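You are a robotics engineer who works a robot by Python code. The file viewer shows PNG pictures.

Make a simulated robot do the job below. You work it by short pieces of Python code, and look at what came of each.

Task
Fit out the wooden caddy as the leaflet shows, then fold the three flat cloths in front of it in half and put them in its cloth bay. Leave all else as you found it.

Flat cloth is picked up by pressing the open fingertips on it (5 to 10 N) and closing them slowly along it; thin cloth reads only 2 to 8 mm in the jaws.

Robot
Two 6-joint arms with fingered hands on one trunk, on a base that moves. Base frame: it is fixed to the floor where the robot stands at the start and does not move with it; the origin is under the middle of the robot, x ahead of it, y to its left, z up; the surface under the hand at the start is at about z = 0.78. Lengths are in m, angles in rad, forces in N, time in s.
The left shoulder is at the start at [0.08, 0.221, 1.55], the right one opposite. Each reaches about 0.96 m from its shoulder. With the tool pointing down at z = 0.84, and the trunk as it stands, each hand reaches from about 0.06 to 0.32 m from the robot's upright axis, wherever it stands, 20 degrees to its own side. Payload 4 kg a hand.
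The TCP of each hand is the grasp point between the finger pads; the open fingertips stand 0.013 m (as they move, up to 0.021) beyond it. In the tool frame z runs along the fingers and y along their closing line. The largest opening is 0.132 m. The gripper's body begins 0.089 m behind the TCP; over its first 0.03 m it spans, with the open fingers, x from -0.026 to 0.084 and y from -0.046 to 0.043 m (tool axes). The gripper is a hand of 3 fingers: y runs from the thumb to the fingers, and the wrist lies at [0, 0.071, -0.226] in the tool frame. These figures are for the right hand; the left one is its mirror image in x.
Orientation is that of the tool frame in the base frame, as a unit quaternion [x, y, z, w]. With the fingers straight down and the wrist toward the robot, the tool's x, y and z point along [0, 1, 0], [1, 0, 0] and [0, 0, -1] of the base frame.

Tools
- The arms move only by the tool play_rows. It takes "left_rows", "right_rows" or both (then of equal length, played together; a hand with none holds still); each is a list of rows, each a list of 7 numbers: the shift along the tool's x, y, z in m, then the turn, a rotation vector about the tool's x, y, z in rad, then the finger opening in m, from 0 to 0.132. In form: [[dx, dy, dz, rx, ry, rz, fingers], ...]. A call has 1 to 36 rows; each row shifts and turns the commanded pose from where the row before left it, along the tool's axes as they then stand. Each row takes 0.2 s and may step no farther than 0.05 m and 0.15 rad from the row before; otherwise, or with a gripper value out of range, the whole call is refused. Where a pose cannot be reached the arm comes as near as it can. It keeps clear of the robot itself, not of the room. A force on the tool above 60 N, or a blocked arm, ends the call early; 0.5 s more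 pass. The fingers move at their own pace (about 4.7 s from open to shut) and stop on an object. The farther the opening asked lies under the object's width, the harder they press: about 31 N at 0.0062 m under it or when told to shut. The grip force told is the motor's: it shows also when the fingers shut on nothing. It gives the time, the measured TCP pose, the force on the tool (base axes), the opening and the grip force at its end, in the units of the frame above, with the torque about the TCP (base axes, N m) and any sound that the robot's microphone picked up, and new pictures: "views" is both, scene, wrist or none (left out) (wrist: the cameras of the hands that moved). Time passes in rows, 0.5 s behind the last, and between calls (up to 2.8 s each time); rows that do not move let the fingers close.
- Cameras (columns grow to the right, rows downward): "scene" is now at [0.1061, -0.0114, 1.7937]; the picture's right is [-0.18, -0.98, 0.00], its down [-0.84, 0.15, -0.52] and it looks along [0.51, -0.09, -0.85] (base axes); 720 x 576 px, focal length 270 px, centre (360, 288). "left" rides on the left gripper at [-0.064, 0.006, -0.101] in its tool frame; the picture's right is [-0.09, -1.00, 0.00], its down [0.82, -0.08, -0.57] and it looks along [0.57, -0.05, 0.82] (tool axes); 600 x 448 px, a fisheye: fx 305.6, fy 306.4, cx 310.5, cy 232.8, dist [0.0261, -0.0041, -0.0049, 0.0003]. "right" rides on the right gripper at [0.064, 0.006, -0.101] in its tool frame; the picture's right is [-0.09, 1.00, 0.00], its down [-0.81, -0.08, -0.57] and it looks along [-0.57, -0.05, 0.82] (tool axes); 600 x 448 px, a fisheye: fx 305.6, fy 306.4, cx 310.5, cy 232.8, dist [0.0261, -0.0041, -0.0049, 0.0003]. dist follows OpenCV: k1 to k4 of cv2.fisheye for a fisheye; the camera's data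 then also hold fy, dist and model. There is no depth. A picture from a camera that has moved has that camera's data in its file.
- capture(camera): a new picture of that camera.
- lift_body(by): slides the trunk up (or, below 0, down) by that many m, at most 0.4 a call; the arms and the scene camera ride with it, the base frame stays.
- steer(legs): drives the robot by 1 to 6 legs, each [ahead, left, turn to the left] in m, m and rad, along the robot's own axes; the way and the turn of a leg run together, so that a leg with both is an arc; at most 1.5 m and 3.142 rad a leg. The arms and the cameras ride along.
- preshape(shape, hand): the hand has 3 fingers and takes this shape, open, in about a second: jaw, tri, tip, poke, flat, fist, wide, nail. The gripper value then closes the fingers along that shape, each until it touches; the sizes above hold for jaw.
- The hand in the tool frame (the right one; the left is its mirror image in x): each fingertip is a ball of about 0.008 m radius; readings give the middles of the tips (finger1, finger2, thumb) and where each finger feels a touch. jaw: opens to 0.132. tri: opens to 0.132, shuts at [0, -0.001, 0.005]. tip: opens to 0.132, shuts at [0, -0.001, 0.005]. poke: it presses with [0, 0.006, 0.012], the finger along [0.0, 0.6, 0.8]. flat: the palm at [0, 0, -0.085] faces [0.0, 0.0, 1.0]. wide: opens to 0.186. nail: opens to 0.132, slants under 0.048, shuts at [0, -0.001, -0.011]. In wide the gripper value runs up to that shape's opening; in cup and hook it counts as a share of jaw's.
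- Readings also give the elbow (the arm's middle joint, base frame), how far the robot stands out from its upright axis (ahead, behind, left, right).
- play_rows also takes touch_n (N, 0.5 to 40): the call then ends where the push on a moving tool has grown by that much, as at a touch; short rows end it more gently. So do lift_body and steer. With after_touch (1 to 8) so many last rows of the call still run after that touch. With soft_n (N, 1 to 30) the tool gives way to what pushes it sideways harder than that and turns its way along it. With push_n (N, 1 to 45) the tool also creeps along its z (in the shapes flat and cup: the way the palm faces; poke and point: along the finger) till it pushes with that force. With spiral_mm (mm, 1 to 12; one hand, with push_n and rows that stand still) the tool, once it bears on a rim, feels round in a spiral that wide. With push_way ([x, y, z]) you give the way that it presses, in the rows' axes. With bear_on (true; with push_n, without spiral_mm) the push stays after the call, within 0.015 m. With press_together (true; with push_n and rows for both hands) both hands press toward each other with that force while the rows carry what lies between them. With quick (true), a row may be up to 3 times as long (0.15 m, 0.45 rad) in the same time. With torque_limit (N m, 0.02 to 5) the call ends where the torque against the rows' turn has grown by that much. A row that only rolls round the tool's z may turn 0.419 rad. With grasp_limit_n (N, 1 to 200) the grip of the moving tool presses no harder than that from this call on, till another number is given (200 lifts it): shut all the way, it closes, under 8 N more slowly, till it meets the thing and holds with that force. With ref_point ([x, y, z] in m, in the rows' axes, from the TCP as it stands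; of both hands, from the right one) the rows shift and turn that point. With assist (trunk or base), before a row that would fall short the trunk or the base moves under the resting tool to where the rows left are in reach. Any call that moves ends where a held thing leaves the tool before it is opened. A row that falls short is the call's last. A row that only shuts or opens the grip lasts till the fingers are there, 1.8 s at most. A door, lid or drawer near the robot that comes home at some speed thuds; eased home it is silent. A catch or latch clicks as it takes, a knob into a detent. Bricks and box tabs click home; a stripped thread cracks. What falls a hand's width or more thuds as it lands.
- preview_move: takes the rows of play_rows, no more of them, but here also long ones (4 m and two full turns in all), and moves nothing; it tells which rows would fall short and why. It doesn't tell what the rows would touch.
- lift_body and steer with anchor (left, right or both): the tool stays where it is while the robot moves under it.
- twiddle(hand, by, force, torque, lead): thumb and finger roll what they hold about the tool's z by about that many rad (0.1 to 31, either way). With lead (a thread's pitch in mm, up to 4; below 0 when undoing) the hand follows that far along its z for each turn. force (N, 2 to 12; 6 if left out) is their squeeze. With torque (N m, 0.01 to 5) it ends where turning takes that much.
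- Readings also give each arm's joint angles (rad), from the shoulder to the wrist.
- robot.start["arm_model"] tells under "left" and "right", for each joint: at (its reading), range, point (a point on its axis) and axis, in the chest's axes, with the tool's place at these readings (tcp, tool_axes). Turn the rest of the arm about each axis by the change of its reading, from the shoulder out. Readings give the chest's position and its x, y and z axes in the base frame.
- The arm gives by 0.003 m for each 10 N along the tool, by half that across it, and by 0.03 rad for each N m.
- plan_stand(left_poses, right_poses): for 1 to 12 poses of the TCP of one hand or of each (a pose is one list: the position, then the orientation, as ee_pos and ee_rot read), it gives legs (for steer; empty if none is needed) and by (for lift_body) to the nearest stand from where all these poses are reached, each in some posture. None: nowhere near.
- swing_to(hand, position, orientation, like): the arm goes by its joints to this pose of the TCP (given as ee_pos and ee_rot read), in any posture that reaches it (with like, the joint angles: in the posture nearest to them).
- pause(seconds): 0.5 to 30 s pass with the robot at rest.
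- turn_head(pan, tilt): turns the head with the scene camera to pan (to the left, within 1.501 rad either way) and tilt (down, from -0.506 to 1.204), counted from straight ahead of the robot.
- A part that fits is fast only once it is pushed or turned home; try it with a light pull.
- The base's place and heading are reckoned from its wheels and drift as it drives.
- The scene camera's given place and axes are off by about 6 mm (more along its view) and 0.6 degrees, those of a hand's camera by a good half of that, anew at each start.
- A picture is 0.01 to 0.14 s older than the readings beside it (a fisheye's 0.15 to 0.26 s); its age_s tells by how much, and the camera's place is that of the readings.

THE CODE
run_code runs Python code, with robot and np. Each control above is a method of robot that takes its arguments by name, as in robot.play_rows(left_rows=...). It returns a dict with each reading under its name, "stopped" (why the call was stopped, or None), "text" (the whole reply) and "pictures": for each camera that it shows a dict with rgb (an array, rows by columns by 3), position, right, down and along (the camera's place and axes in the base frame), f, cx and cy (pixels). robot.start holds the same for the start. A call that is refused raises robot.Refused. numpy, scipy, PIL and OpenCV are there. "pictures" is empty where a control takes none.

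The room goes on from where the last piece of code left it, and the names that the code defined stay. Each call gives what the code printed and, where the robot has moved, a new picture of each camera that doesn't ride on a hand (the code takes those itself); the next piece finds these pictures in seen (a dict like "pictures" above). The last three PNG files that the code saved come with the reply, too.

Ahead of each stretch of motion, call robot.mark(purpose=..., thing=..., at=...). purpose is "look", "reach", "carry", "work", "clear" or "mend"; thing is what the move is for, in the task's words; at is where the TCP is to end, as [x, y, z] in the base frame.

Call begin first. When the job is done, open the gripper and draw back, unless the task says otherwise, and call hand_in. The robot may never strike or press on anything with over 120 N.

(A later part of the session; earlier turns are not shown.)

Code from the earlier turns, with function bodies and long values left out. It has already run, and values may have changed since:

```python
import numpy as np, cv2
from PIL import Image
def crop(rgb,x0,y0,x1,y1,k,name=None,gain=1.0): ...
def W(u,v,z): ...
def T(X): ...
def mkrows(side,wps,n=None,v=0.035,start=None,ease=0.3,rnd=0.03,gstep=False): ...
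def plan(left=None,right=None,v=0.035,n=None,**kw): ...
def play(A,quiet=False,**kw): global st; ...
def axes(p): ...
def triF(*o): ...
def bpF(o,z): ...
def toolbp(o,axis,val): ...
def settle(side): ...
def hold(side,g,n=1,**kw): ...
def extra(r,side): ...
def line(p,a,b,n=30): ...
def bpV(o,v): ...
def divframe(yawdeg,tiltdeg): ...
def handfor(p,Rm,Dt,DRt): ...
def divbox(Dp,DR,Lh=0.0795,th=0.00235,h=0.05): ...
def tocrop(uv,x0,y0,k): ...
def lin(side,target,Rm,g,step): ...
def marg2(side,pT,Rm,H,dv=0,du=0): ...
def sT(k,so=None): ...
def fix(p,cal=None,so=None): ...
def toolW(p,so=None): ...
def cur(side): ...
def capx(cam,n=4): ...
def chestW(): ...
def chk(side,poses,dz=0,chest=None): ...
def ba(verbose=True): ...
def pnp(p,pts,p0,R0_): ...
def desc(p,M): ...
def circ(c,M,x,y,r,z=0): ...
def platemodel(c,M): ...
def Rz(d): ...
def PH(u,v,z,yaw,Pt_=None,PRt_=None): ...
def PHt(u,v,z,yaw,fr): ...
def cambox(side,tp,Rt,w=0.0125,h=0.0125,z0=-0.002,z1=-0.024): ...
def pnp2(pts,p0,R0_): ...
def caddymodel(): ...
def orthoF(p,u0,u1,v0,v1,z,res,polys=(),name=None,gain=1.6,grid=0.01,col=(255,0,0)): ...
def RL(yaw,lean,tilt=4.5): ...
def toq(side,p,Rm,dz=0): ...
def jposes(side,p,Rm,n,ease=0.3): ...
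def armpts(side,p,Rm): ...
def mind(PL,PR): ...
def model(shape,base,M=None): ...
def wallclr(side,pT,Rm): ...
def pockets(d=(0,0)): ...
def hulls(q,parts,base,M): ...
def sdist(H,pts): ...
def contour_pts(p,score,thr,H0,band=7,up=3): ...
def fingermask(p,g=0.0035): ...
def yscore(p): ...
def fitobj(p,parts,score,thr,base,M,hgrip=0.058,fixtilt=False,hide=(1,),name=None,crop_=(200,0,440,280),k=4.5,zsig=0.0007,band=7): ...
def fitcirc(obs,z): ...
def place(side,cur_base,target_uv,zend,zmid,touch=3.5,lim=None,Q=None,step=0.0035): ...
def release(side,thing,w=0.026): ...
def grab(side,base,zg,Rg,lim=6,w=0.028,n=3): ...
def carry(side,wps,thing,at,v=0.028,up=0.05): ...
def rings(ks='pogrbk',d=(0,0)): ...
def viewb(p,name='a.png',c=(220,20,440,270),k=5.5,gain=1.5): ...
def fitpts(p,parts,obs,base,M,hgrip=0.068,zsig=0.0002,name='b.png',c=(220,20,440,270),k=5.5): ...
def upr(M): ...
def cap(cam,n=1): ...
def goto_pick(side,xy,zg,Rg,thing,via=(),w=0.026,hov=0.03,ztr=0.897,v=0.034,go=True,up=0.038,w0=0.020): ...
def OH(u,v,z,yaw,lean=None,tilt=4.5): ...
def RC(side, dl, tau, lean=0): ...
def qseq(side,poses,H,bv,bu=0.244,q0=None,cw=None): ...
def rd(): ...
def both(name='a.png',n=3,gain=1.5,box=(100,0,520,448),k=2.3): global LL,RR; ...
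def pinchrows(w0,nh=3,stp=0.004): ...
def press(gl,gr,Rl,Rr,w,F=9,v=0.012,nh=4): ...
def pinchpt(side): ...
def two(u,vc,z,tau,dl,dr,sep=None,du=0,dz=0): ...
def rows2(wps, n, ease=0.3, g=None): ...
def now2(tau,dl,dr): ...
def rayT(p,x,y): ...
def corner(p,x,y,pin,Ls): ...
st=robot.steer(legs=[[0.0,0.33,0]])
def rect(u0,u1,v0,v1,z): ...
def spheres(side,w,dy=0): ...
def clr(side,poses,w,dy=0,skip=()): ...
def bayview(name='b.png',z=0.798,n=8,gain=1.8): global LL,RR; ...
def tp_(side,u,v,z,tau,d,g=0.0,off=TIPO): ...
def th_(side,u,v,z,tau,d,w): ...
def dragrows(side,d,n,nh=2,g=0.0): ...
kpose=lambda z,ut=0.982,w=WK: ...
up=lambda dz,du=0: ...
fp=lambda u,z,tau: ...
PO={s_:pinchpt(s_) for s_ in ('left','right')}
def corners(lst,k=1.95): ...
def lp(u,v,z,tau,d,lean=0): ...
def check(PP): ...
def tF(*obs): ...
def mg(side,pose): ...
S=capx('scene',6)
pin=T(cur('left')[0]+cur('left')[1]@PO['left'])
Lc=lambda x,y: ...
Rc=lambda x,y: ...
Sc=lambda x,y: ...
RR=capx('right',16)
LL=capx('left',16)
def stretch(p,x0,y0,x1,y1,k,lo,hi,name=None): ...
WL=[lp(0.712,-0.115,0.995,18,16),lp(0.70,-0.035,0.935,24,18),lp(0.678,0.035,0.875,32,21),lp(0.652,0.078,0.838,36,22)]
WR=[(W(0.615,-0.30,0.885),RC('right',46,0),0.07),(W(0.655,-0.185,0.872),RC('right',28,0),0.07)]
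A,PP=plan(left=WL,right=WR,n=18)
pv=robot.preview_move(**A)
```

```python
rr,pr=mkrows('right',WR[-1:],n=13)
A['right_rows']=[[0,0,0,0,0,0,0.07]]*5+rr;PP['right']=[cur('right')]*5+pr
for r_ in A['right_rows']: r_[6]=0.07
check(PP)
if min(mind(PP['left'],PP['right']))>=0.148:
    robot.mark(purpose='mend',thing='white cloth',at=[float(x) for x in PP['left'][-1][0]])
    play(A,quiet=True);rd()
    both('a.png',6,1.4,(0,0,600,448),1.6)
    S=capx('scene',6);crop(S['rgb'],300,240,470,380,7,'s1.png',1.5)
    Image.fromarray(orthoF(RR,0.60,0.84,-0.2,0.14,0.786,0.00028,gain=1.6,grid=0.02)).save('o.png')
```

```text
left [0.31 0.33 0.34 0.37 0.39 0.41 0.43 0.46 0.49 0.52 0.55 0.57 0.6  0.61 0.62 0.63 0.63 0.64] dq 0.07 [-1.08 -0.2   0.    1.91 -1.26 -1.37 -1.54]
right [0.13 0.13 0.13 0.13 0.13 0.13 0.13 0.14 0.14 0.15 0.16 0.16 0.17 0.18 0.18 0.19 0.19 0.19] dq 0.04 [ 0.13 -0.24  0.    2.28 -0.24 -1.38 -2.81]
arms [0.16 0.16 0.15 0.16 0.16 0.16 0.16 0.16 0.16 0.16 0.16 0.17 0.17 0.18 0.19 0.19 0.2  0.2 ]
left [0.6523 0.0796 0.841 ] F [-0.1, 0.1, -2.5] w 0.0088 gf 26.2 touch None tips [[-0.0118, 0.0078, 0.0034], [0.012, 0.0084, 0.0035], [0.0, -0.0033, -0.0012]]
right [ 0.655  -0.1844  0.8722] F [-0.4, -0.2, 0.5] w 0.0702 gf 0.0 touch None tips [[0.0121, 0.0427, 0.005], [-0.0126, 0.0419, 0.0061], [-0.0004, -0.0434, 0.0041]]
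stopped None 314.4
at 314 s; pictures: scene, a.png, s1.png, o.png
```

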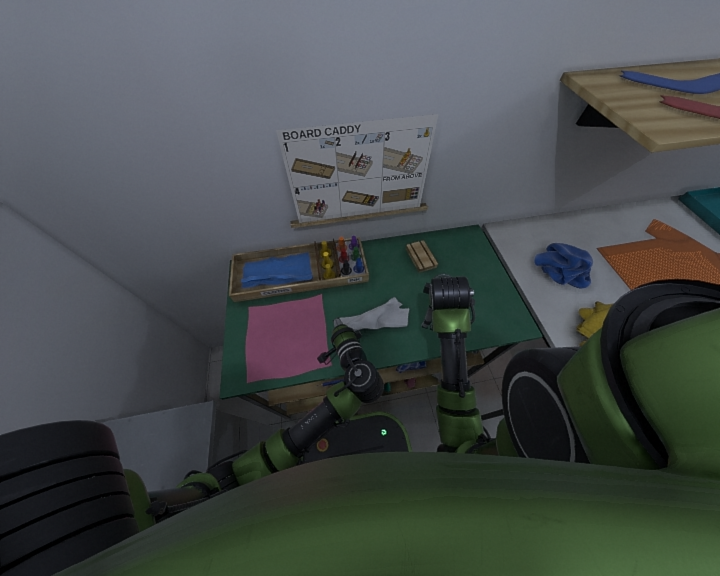

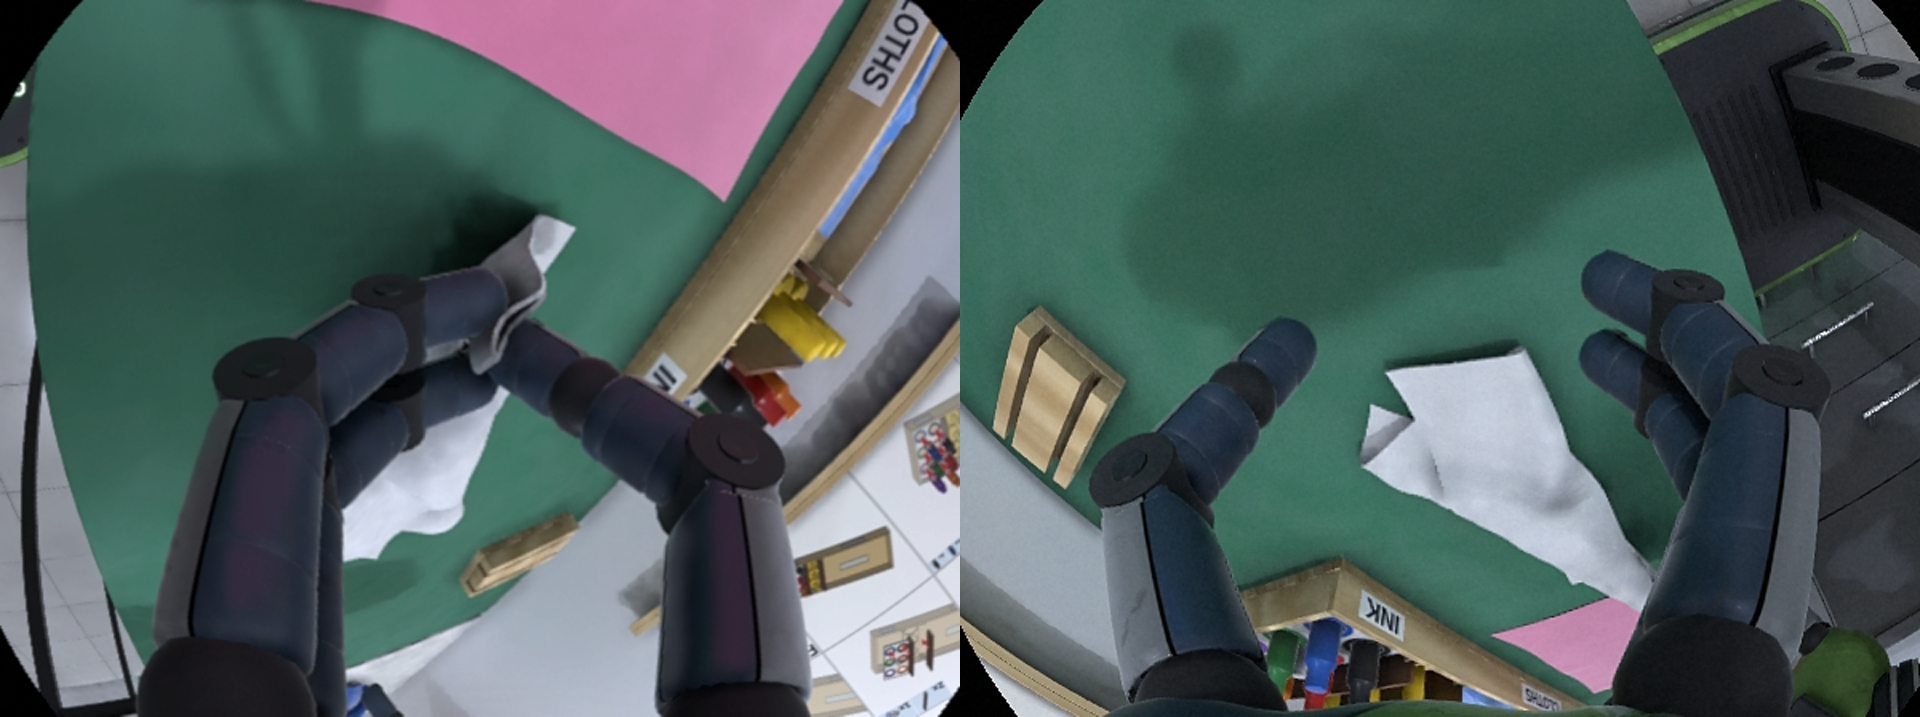

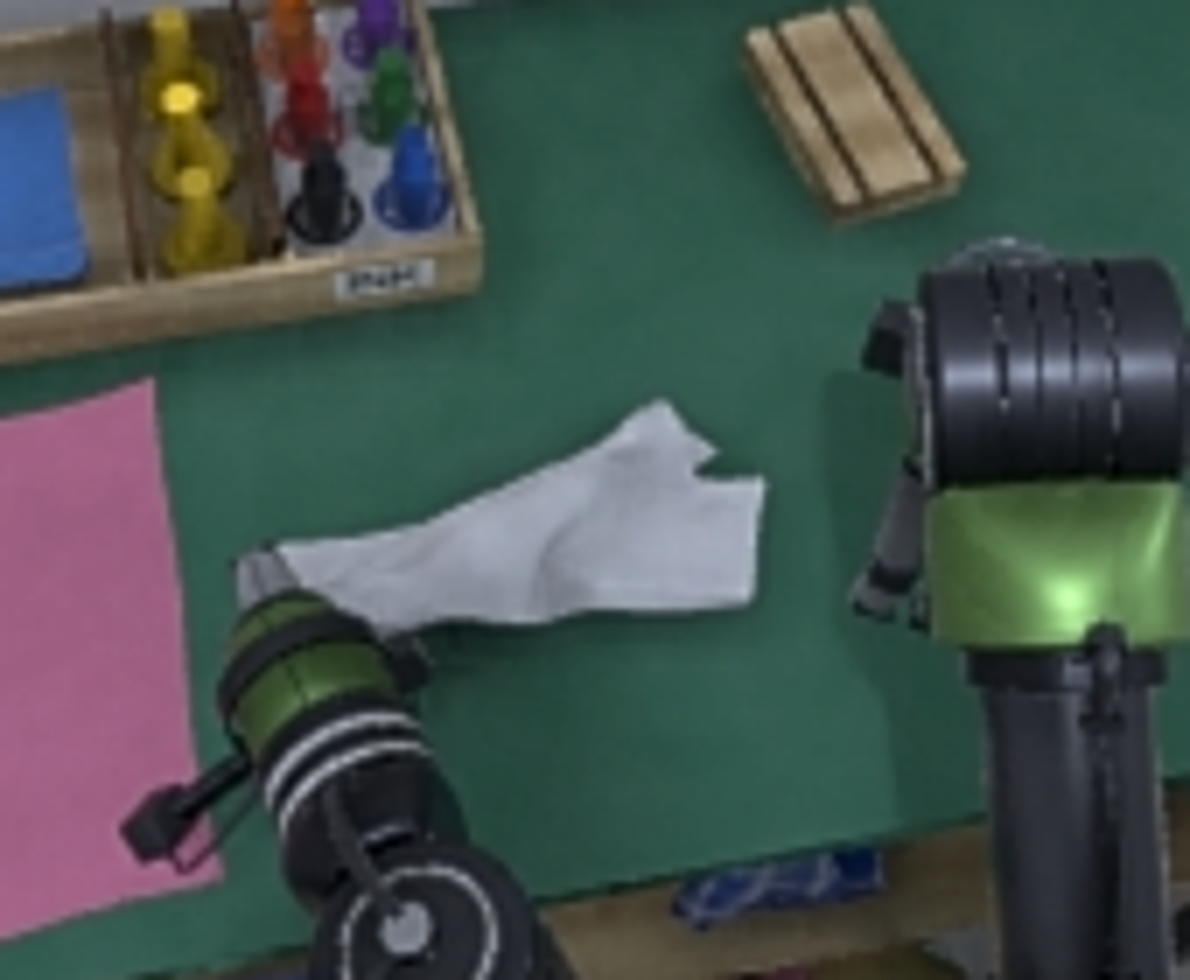

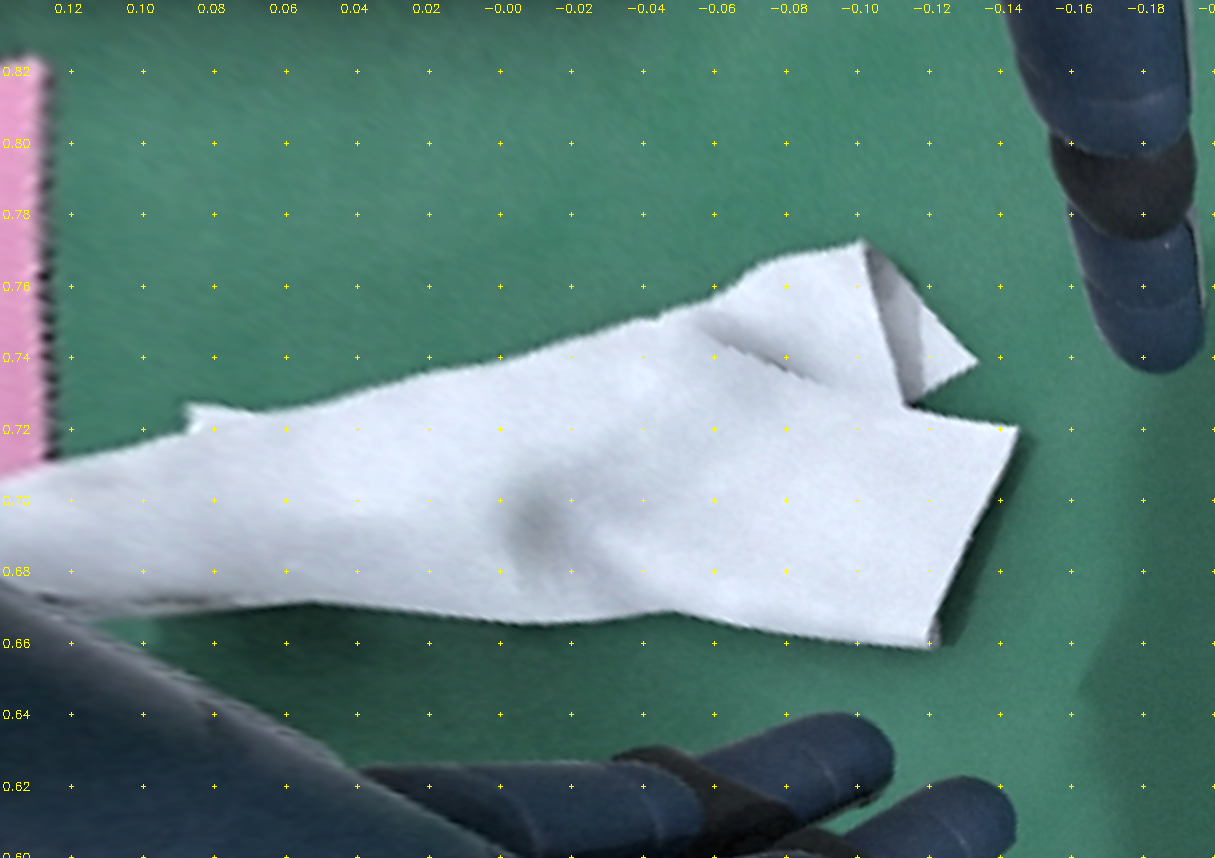

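```python
RR=capx('right',16);LL=capx('left',16);S=capx('scene',16)
crop(RR['rgb'],235,195,455,395,6,'r1.png',1.35)
crop(LL['rgb'],190,110,390,370,4.6,'l1.png',1.5)
crop(S['rgb'],330,285,420,340,14,'s1.png',1.6)
```

```text
at 314 s; pictures: r1.png, l1.png, s1.png
```

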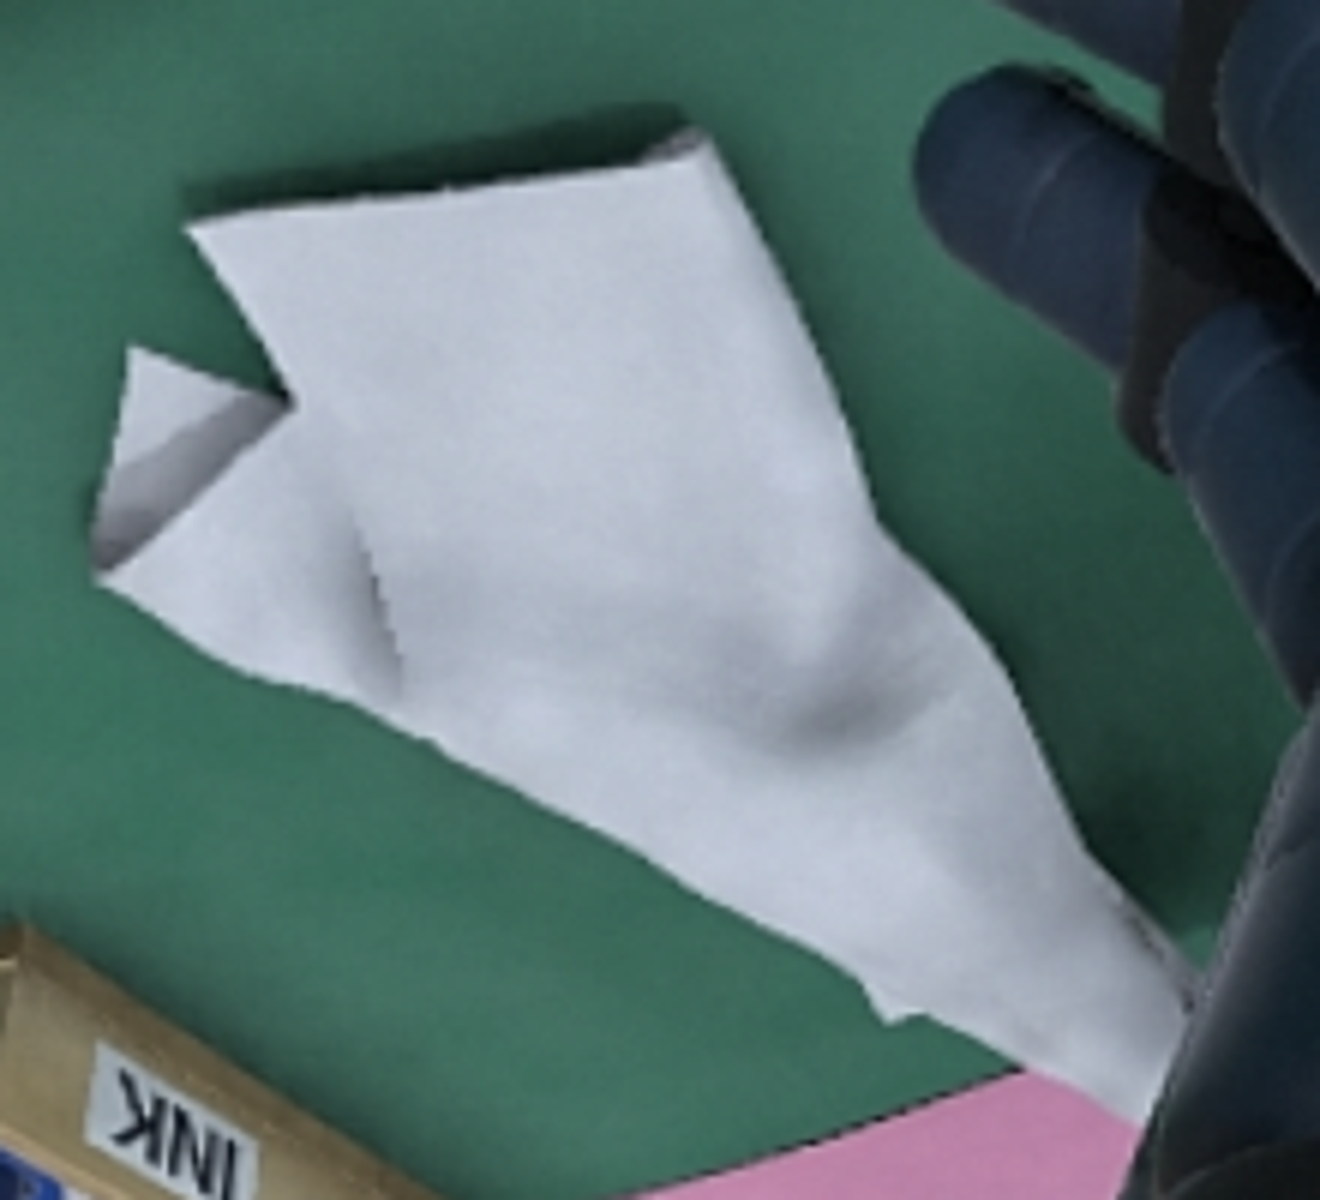

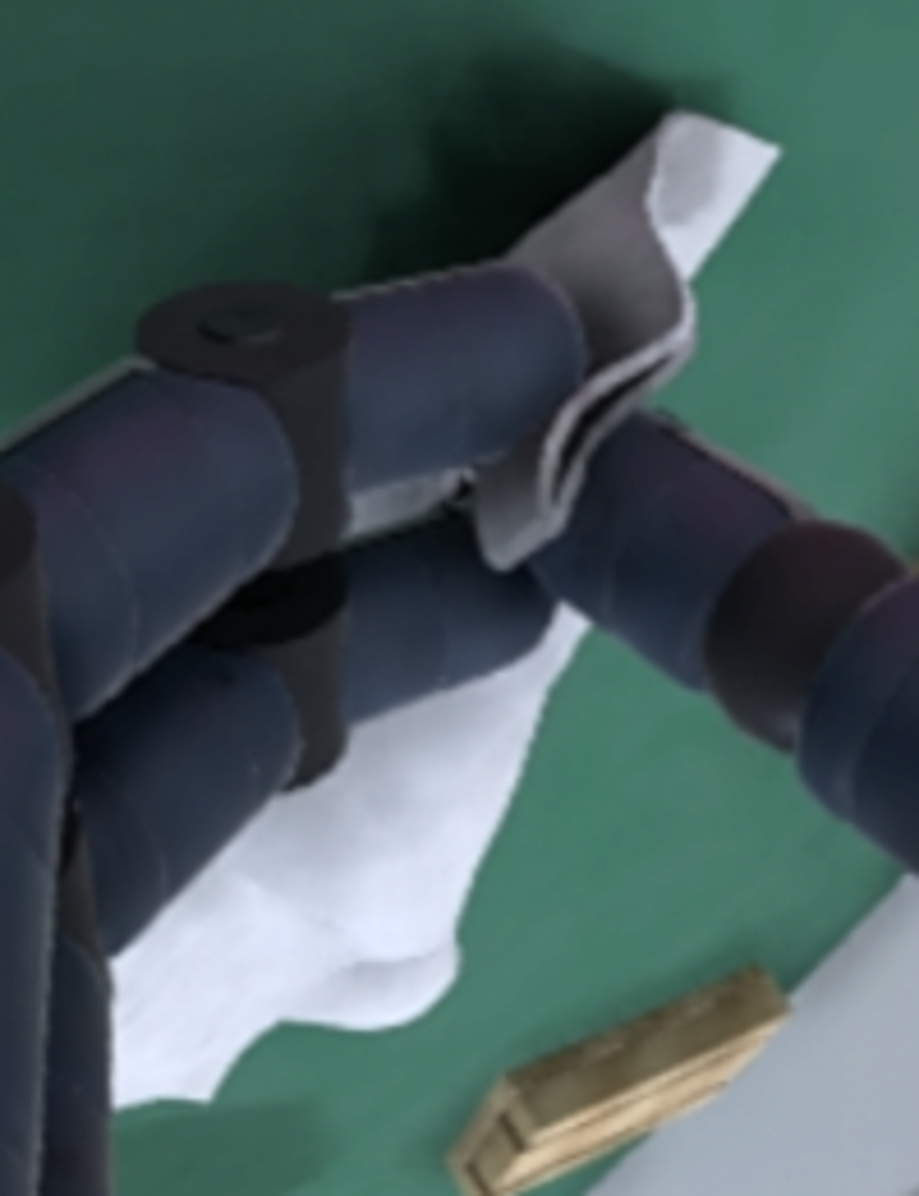

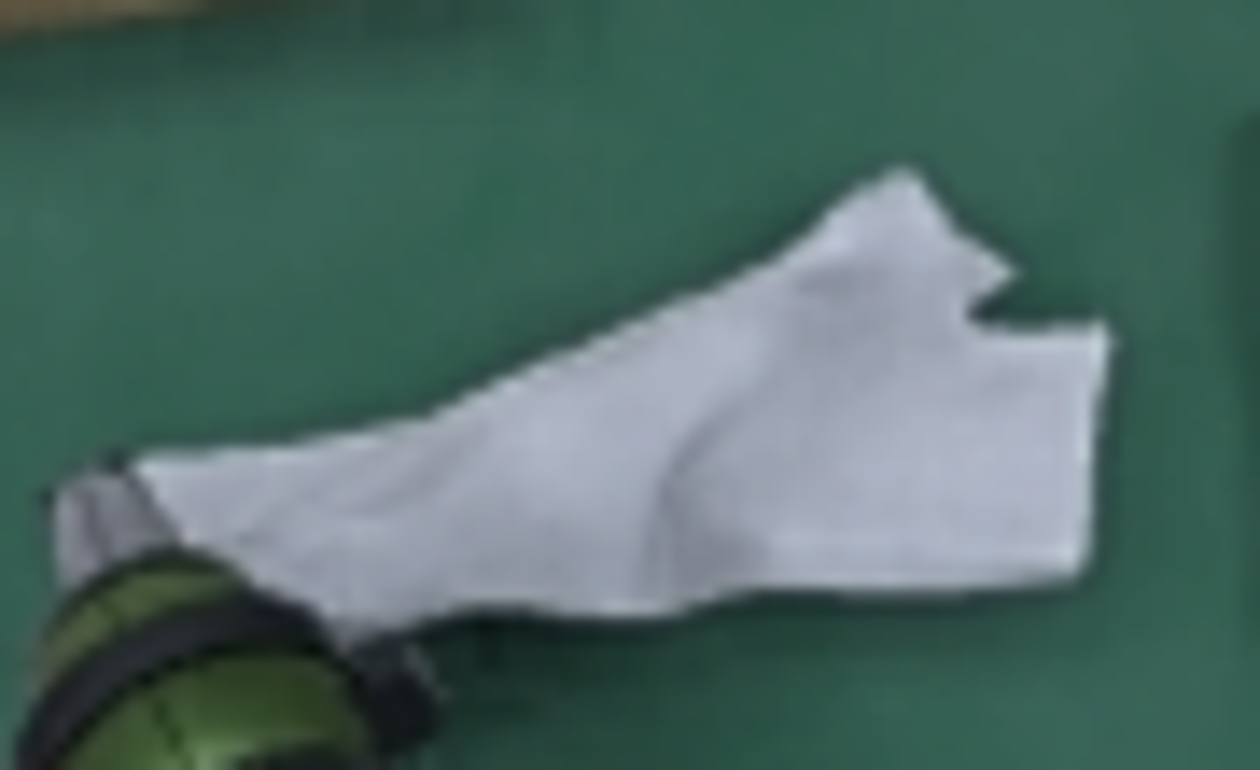

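```python
pin=T(cur('left')[0]+cur('left')[1]@PO['left']);print(pin)
Lc=lambda x,y:(LL,190+x/4.6,110+y/4.6); Rc=lambda x,y:(RR,235+x/6,195+y/6); Sc=lambda x,y:(S,330+x/14,285+y/14)
h=lambda o:(o[0],o[1]-0.5,o[2]-0.5)
print('A',tF(h(Rc(183,228)),h(Sc(1115,322))),tF(h(Rc(183,228)),h(Lc(208,1103))))
print('B',tF(h(Rc(130,345)),h(Sc(1020,272))))
print('farfold',tF(h(Rc(93,578)),h(Sc(903,165))))
print('nearfold',tF(h(Rc(708,135)),h(Sc(1085,578))))
print('notch',tF(h(Rc(295,405)),h(Sc(965,315))))
print('kink',tF(h(Rc(878,520)),h(Sc(760,590))))
print('leftcorner',tF(h(Rc(888,1022)),h(Lc(780,150))))
print('pinkFR',tF((RR,1492/1.6-600,636/1.6),(S,300+153/7,240+378/7)))
for u,v in ((0.69,-0.125),(0.66,-0.11),(0.75,-0.12)):
    print(u,v,[(d,mg('right',(W(u,v,0.797),RC('right',d,-1),0.07))) for d in (-20,-10,0,5,10,20)])
```

```text
[0.65147932 0.07892746 0.8389982 ]
A (array([ 0.721, -0.146,  0.789]), [0.0012, 0.0012], 0.241) (array([ 0.717, -0.148,  0.791]), [0.0011, 0.0011], 0.241)
B (array([ 0.743, -0.13 ,  0.779]), [0.0002, 0.0002], 0.236)
farfold (array([ 0.77 , -0.106,  0.791]), [0.0012, 0.0012], 0.225)
nearfold (array([ 0.658, -0.123,  0.789]), [0.0006, 0.0006], 0.208)
notch (array([ 0.729, -0.112,  0.785]), [0.0021, 0.0021], 0.213)
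kink (array([ 0.669, -0.049,  0.786]), [0.0005, 0.0005], 0.139)
leftcorner (array([0.729, 0.094, 0.781]), [0.0007, 0.0007], 0.098)
pinkFR (array([0.826, 0.137, 0.784]), [0.0002, 0.0002], 0.192)
0.69 -0.125 [(-20, -0.61), (-10, -0.39), (0, -0.16), (5, -0.05), (10, 0.06), (20, 0.28)]
0.66 -0.11 [(-20, -0.57), (-10, -0.34), (0, -0.11), (5, 0.01), (10, 0.13), (20, 0.35)]
0.75 -0.12 [(-20, -0.58), (-10, -0.36), (0, -0.15), (5, -0.03), (10, 0.07), (20, 0.29)]
at 314 s; pictures: none, as the robot has not moved
```

```python
robot_w=0.046
Rr=RC('right',14,3)
g=W(0.673,-0.0955,0.7985)
A,PP=plan(right=[(g+[0,0,0.022]+W(-0.002,-0.012,0),Rr,robot_w),(g,Rr,robot_w)],n=9,rnd=0.015)
for r_ in A['right_rows']: r_[6]=robot_w
check({'left':[cur('left')]*9,'right':PP['right']})
print([T(p_).round(3) for p_,M in PP['right']])
for off in ([0.012,robot_w/2+0.008,0.005],[-0.012,robot_w/2+0.008,0.005],[0,-robot_w/2-0.009,0.004]): print(T(g+Rr@np.array(off)).round(4))
```

```text
right rows 9 min margin 0.2 at 0 end 0.29 [-0.14 -0.29  0.    2.09 -0.29 -1.1  -2.71]
left [0.64 0.64 0.64 0.64 0.64 0.64 0.64 0.64 0.64] dq 0.0 [-1.07 -0.2   0.    1.91 -1.26 -1.37 -1.55]
right [0.2  0.2  0.21 0.22 0.22 0.23 0.25 0.28 0.29] dq 0.04 [-0.14 -0.29  0.    2.09 -0.29 -1.1  -2.71]
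arms [0.2  0.19 0.19 0.18 0.17 0.17 0.16 0.16 0.15]
[array([ 0.656, -0.18 ,  0.869]), array([ 0.658, -0.17 ,  0.863]), array([ 0.661, -0.156,  0.853]), array([ 0.664, -0.143,  0.844]), array([ 0.667, -0.129,  0.835]), array([ 0.669, -0.115,  0.825]), array([ 0.672, -0.104,  0.814]), array([ 0.673, -0.098,  0.803]), array([ 0.673, -0.096,  0.798])]
[ 0.6403 -0.0996  0.7918]
[ 0.6461 -0.0764  0.7921]
[ 0.7042 -0.1032  0.7961]
at 314 s; pictures: none, as the robot has not moved
```

```python
w=0.052
Rr=RC('right',21,1)
g=W(0.6788,-0.1165,0.7975)
A,PP=plan(right=[(g+[0,0,0.026]+W(-0.001,-0.006,0),Rr,w),(g,Rr,w)],n=9,rnd=0.015)
for r_ in A['right_rows']: r_[6]=w
check({'left':[cur('left')]*9,'right':PP['right']})
for off in ([0.012,w/2+0.008,0.005],[-0.012,w/2+0.008,0.005],[0,-w/2-0.009,0.004]): print(T(g+Rr@np.array(off)).round(4))
robot.mark(purpose='mend',thing='white cloth',at=[float(x) for x in g])
play(A,quiet=True)
play({'right_rows':[[0,0,0,0,0,0,w]]*4},quiet=True,push_n=9,grasp_limit_n=200);rd()
RR=capx('right',8);crop(RR['rgb'],170,100,470,360,4.4,'r1.png',1.5)
```

```text
right rows 9 min margin 0.2 at 0 end 0.35 [-0.09 -0.25  0.    2.06 -0.32 -1.16 -2.65]
left [0.64 0.64 0.64 0.64 0.64 0.64 0.64 0.64 0.64] dq 0.0 [-1.07 -0.2   0.    1.91 -1.26 -1.37 -1.55]
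right [0.2  0.22 0.24 0.26 0.28 0.3  0.32 0.34 0.35] dq 0.04 [-0.09 -0.25  0.    2.06 -0.32 -1.16 -2.65]
arms [0.2  0.19 0.19 0.18 0.17 0.17 0.16 0.16 0.16]
[ 0.6429 -0.1155  0.7919]
[ 0.6515 -0.0931  0.792 ]
[ 0.7115 -0.129   0.7941]
left [0.6518 0.0798 0.8411] F [-0.1, -0.1, -2.4] w 0.0088 gf 26.3 touch None tips [[-0.0118, 0.0078, 0.0034], [0.012, 0.0084, 0.0035], [0.0, -0.0033, -0.0012]]
right [ 0.6783 -0.1156  0.7946] F [-1.9, -0.5, 9.4] w 0.0524 gf 0.1 touch [[0.0137, 0.0341, 0.0144], [-0.0067, 0.0332, 0.0138], None] tips [[0.0118, 0.0338, 0.0048], [-0.0119, 0.0345, 0.0054], [-0.0002, -0.0347, 0.0035]]
stopped None 318.2
at 318 s; pictures: scene, r1.png
```

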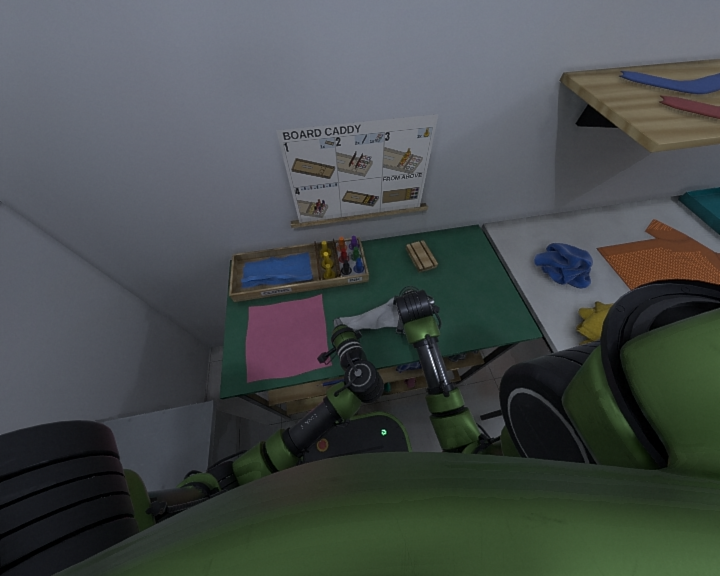

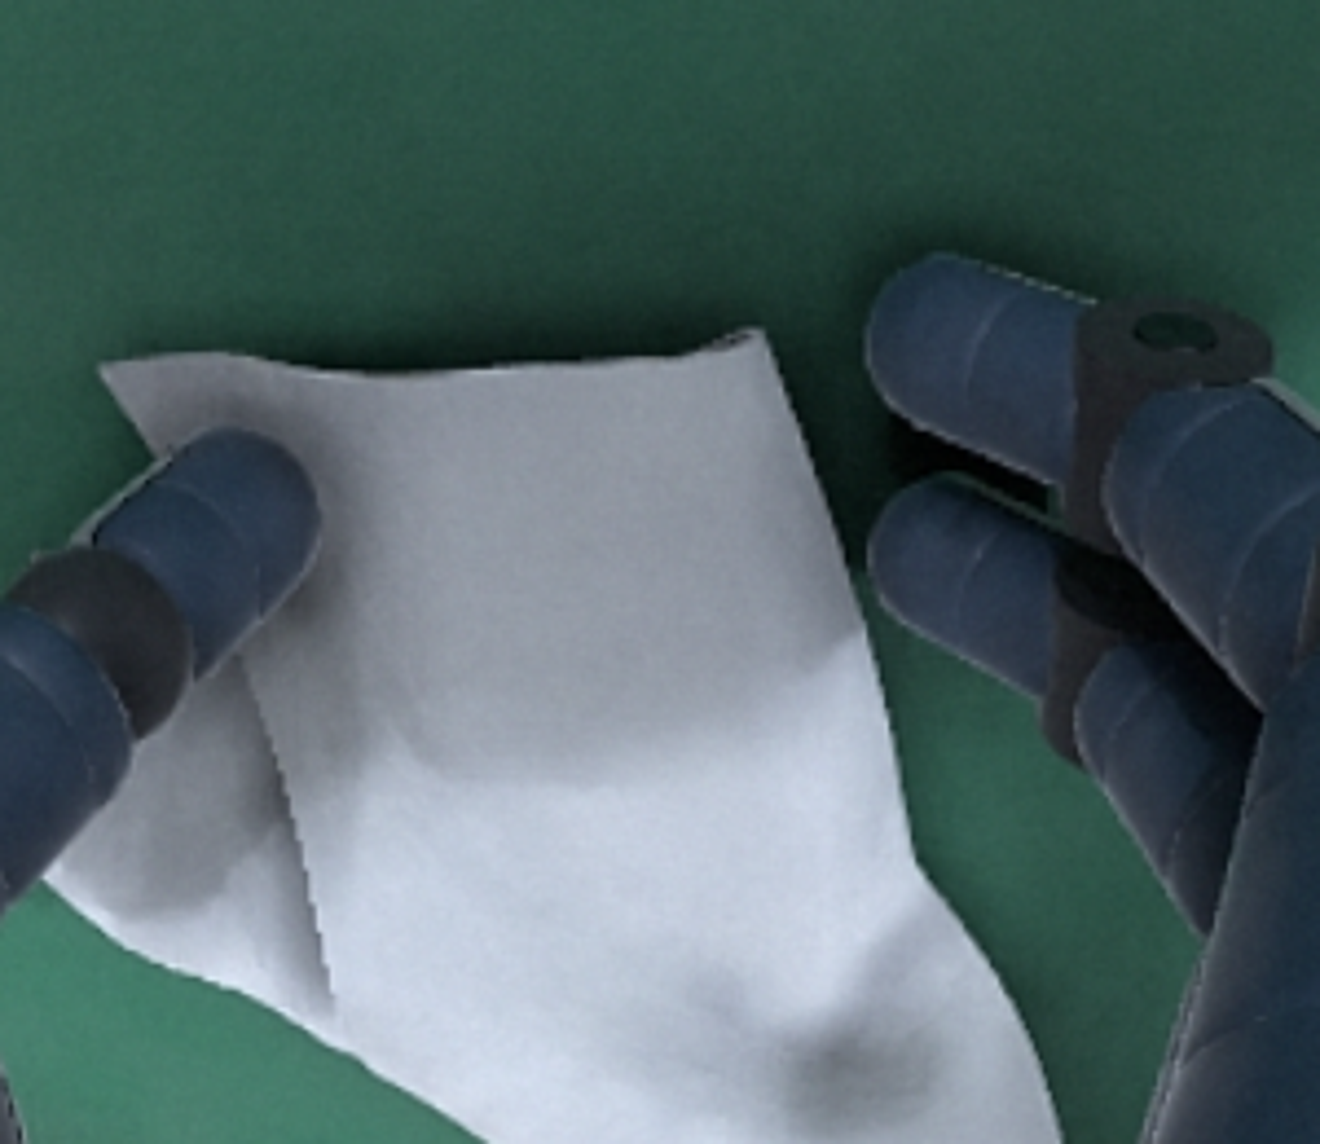

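```python
play({'right_rows':[[0,0,0.0012,-0.036,0,0,w]]+[[0,0,0,0,0,0,w]]*3},quiet=True,push_n=10);rd()
print(st.get('right_torque'))
```

```text
left [0.6516 0.0799 0.8413] F [-0.1, -0.3, -2.3] w 0.0088 gf 25.8 touch None tips [[-0.0118, 0.0078, 0.0034], [0.012, 0.0084, 0.0035], [0.0, -0.0033, -0.0012]]
right [ 0.6792 -0.116   0.7949] F [-2.0, -0.6, 10.7] w 0.0508 gf 0.1 touch [[0.0153, 0.0349, 0.0146], None, None] tips [[0.012, 0.034, 0.0056], [-0.0119, 0.0345, 0.0054], [-0.0001, -0.0341, 0.0041]]
stopped None 319.4
[-0.08, -0.24, -0.02]
at 319 s; pictures: scene
```

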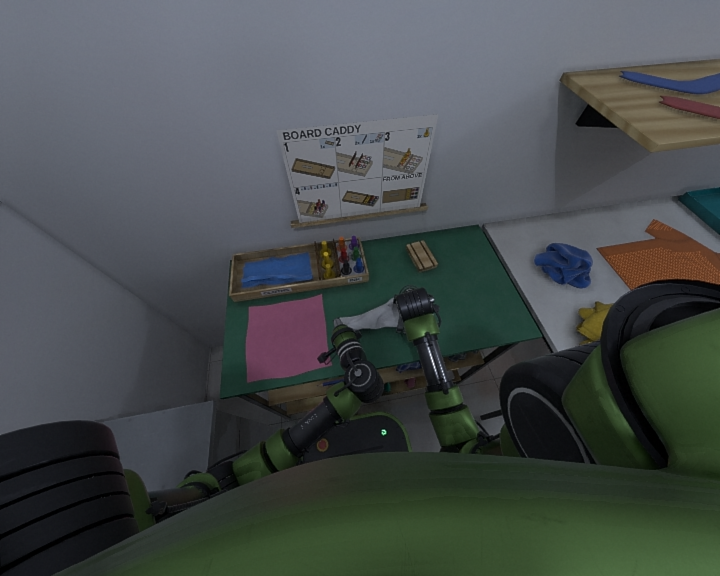

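```python
play({'right_rows':[[0,0,0,0,0,0,0.0]]*3},quiet=True);rd()
RR=capx('right',8);crop(RR['rgb'],170,100,470,360,4.4,'r1.png',1.5)
```

```text
left [0.6523 0.0796 0.8412] F [0.4, -1.3, -3.1] w 0.0088 gf 25.7 touch None tips [[-0.0118, 0.0078, 0.0034], [0.012, 0.0084, 0.0035], [0.0, -0.0033, -0.0012]]
right [ 0.6799 -0.116   0.7922] F [1.7, -0.1, 5.5] w 0.0106 gf 30.7 touch None tips [[0.0115, -0.0098, 0.0002], [-0.0122, -0.0048, 0.0021], [-0.0003, -0.0211, 0.0008]]
stopped None 322.7
at 323 s; pictures: scene, r1.png
```

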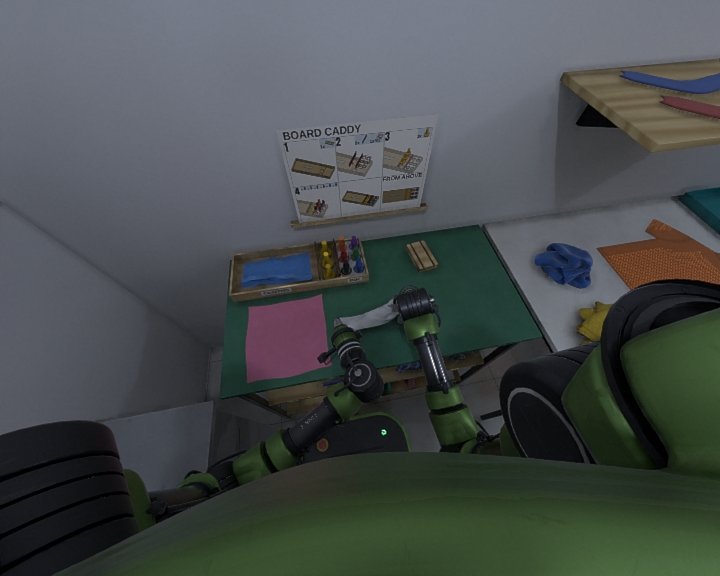

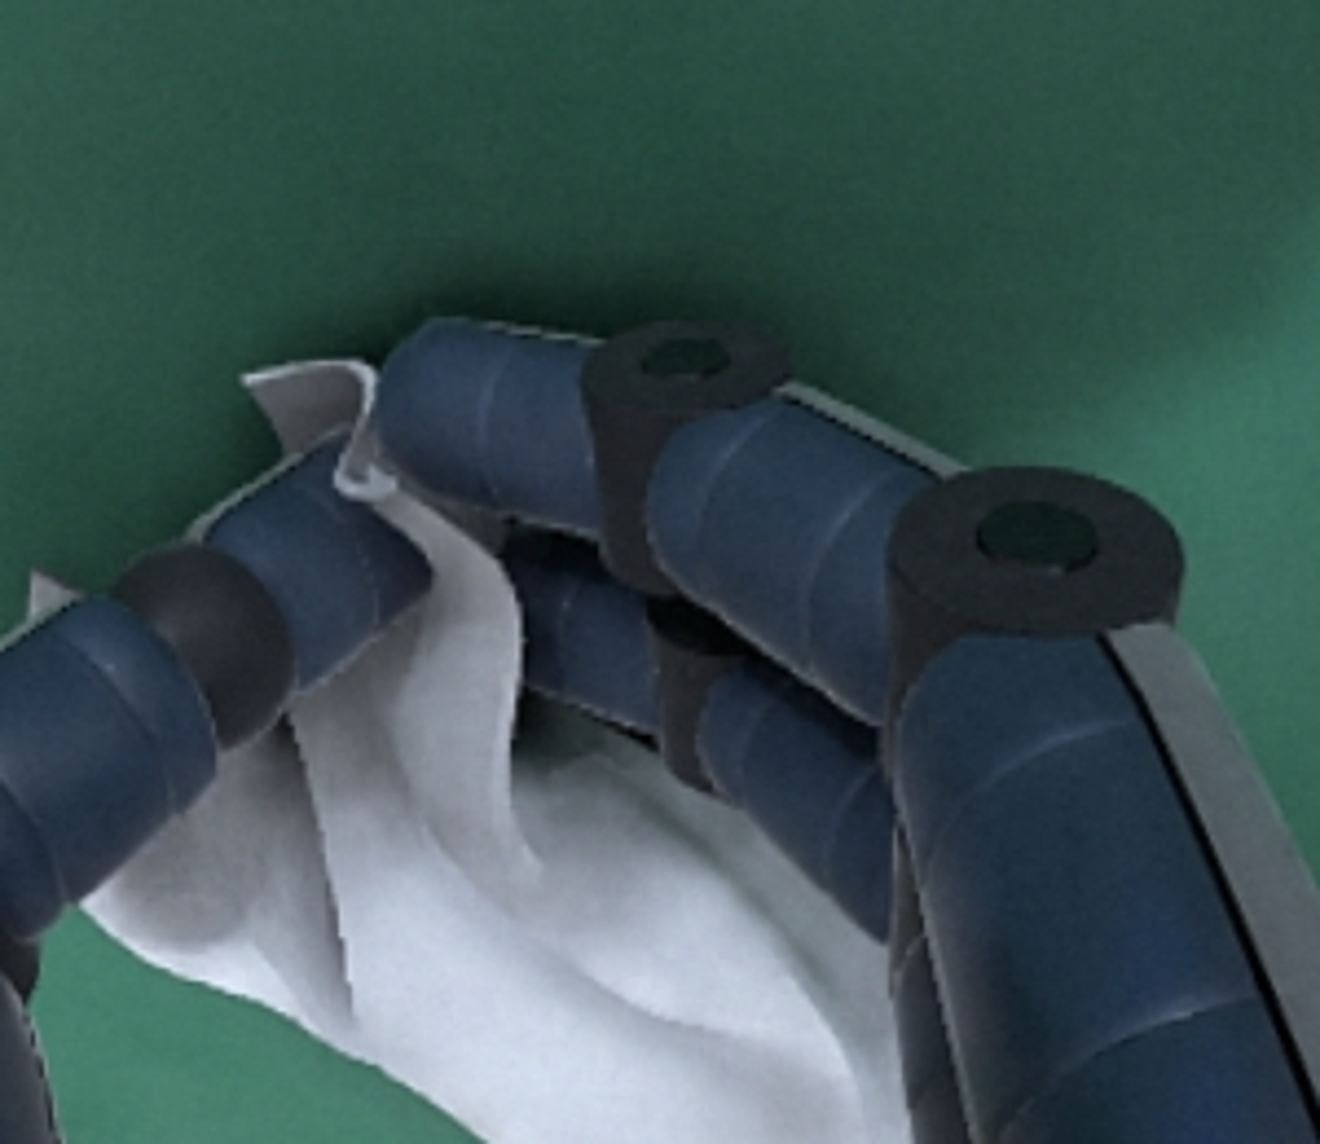

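```python
PO['right']=pinchpt('right');print(PO)
def rp(u,v,z,tau,d,lean=0):
    M=RC('right',d,tau,lean);return (W(u,v,z)-M@PO['right'],M,0.0)
def pins(PP):
    l=np.array([T(p+M@PO['left']) for p,M in PP['left']]);r=np.array([T(p+M@PO['right']) for p,M in PP['right']]);return l,r,np.linalg.norm(l-r,axis=1)
print(T(cur('right')[0]+cur('right')[1]@PO['right']))
WL=[lp(0.645,0.075,0.865,28,20),lp(0.612,0.075,0.925,12,15)]
WR=[rp(0.68,-0.118,0.85,3,20),rp(0.615,-0.118,0.985,12,20)]
A,PP=plan(left=WL,right=WR,n=12)
for s_ in A:
    for r_ in A[s_]: r_[6]=0.0
check(PP);l,r,d=pins(PP);print(d.round(3));print(l[::2].round(3),r[::2].round(3))
print(robot.preview_move(**A)['text'][:200])
```

```text
{'left': array([-0.000025,  0.00195 ,  0.001125]), 'right': array([-0.000325, -0.0142  ,  0.000975])}
[ 0.69326223 -0.12074095  0.79107748]
left rows 12 min margin 0.34 at 11 end 0.34 [-0.98 -0.06  0.    2.22 -0.82 -1.67 -2.19]
right rows 12 min margin -0.14 at 11 end -0.14 [-0.16 -0.4   0.    2.7  -0.35 -1.46 -2.71]
left [0.63 0.62 0.59 0.55 0.52 0.48 0.45 0.42 0.39 0.37 0.35 0.34] dq 0.07 [-0.98 -0.06  0.    2.22 -0.82 -1.67 -2.19]
right [ 0.34  0.33  0.32  0.31  0.26  0.19  0.12  0.05 -0.02 -0.08 -0.12 -0.14] dq 0.07 [-0.16 -0.4   0.    2.7  -0.35 -1.46 -2.71]
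arms [0.16 0.16 0.16 0.16 0.15 0.15 0.15 0.16 0.16 0.16 0.16 0.16]
[0.208 0.205 0.201 0.197 0.195 0.195 0.195 0.196 0.198 0.2   0.201 0.202]
[[0.651 0.079 0.842]
 [0.648 0.077 0.854]
 [0.641 0.075 0.872]
 [0.631 0.075 0.89 ]
 [0.621 0.075 0.909]
 [0.613 0.075 0.922]] [[ 0.692 -0.12   0.797]
 [ 0.685 -0.119  0.828]
 [ 0.67  -0.118  0.87 ]
 [ 0.651 -0.118  0.91 ]
 [ 0.632 -0.118  0.951]
 [ 0.618 -0.118  0.979]]
right hand would fall short: row 9, 10, 11, 12 (row 9: joint 3 at its end (1 is at the shoulder); short by 0.012 m and 0.017 rad; the last pose is in reach with the trunk moved by 0.1 m; with assist t
at 323 s; pictures: scene
```

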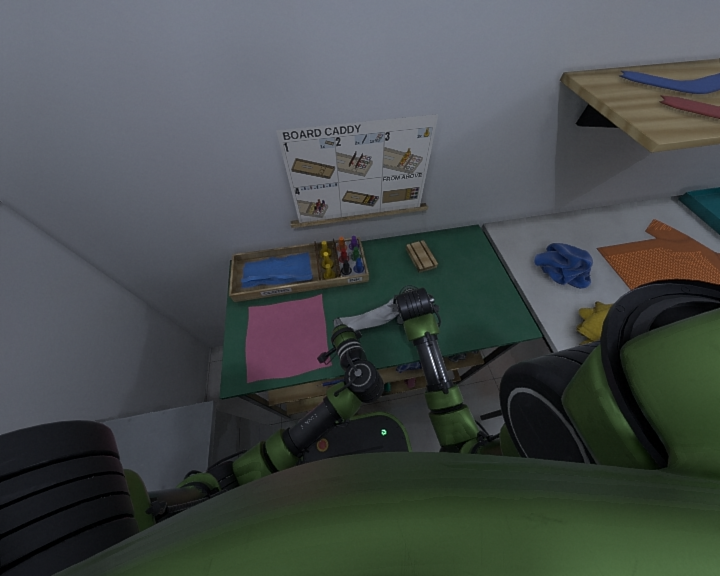

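```python
for z in (0.955,0.975):
    for u in (0.62,0.64,0.66,0.68):
        print(z,u,[(t,mg('right',rp(u,-0.118,z,t,20))) for t in (-15,-8,0,8,15)])
```

```text
0.955 0.62 [(-15, 0.03), (-8, 0.06), (0, -0.01), (8, -0.05), (15, -0.07)]
0.955 0.64 [(-15, 0.04), (-8, 0.11), (0, 0.04), (8, -0.0), (15, -0.03)]
0.955 0.66 [(-15, 0.05), (-8, 0.14), (0, 0.09), (8, 0.04), (15, 0.01)]
0.955 0.68 [(-15, 0.06), (-8, 0.14), (0, 0.15), (8, 0.09), (15, 0.06)]
0.975 0.62 [(-15, -0.04), (-8, 0.03), (0, -0.04), (8, -0.09), (15, -0.11)]
0.975 0.64 [(-15, -0.03), (-8, 0.08), (0, 0.01), (8, -0.04), (15, -0.07)]
0.975 0.66 [(-15, -0.02), (-8, 0.1), (0, 0.06), (8, 0.01), (15, -0.03)]
0.975 0.68 [(-15, -0.0), (-8, 0.11), (0, 0.12), (8, 0.06), (15, 0.02)]
at 323 s; pictures: none, as the robot has not moved
```

```python
WL=[lp(0.648,0.076,0.865,28,20),lp(0.632,0.076,0.918,12,15)]
WR=[rp(0.685,-0.118,0.85,-2,20),rp(0.65,-0.118,0.978,-7,20)]
A,PP=plan(left=WL,right=WR,n=11)
for s_ in A:
    for r_ in A[s_]: r_[6]=0.0
check(PP);l,r,d=pins(PP);print(d.round(3))
tx=robot.preview_move(**A)['text'];print(tx[:200])
if tx.startswith('every') and min(mind(PP['left'],PP['right']))>=0.145:
    robot.mark(purpose='mend',thing='white cloth',at=[float(x) for x in PP['right'][-1][0]])
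    play(A,quiet=True);rd()
    both('a.png',6,1.4,(0,0,600,448),1.6)
    S=capx('scene',6);crop(S['rgb'],300,240,470,380,7,'s1.png',1.5)
```

```text
left rows 11 min margin 0.38 at 10 end 0.38 [-0.93 -0.04  0.    2.18 -0.8  -1.62 -2.2 ]
right rows 11 min margin 0.1 at 10 end 0.1 [-0.1  -0.02  0.    2.47 -0.29 -1.91 -2.88]
left [0.64 0.62 0.58 0.55 0.51 0.48 0.45 0.42 0.41 0.39 0.38] dq 0.08 [-0.93 -0.04  0.    2.18 -0.8  -1.62 -2.2 ]
right [0.33 0.31 0.29 0.27 0.24 0.22 0.2  0.17 0.13 0.11 0.1 ] dq 0.09 [-0.1  -0.02  0.    2.47 -0.29 -1.91 -2.88]
arms [0.16 0.16 0.16 0.16 0.16 0.16 0.16 0.16 0.16 0.16 0.16]
[0.208 0.205 0.201 0.198 0.197 0.197 0.197 0.199 0.201 0.203 0.204]
every row is in reach
left fingertips at the last pose, as now bent (base frame): [[0.614, 0.144, 0.912], [0.622, 0.122, 0.914], [0.628, 0.137, 0.919]]
right fingertips at the last pose, as now bent (
left [0.6339 0.0759 0.9191] F [0.9, -0.9, -1.6] w 0.0086 gf 26.3 touch None tips [[-0.0118, 0.0078, 0.0034], [0.012, 0.0084, 0.0035], [0.0, -0.0033, -0.0012]]
right [ 0.6374 -0.1145  0.9792] F [0.6, 0.2, -0.4] w 0.0095 gf 30.5 touch None tips [[0.0115, -0.0091, -0.0004], [-0.0122, -0.0048, 0.0021], [0.0002, -0.0201, 0.0007]]
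stopped None 325.5
at 326 s; pictures: scene, a.png, s1.png
```

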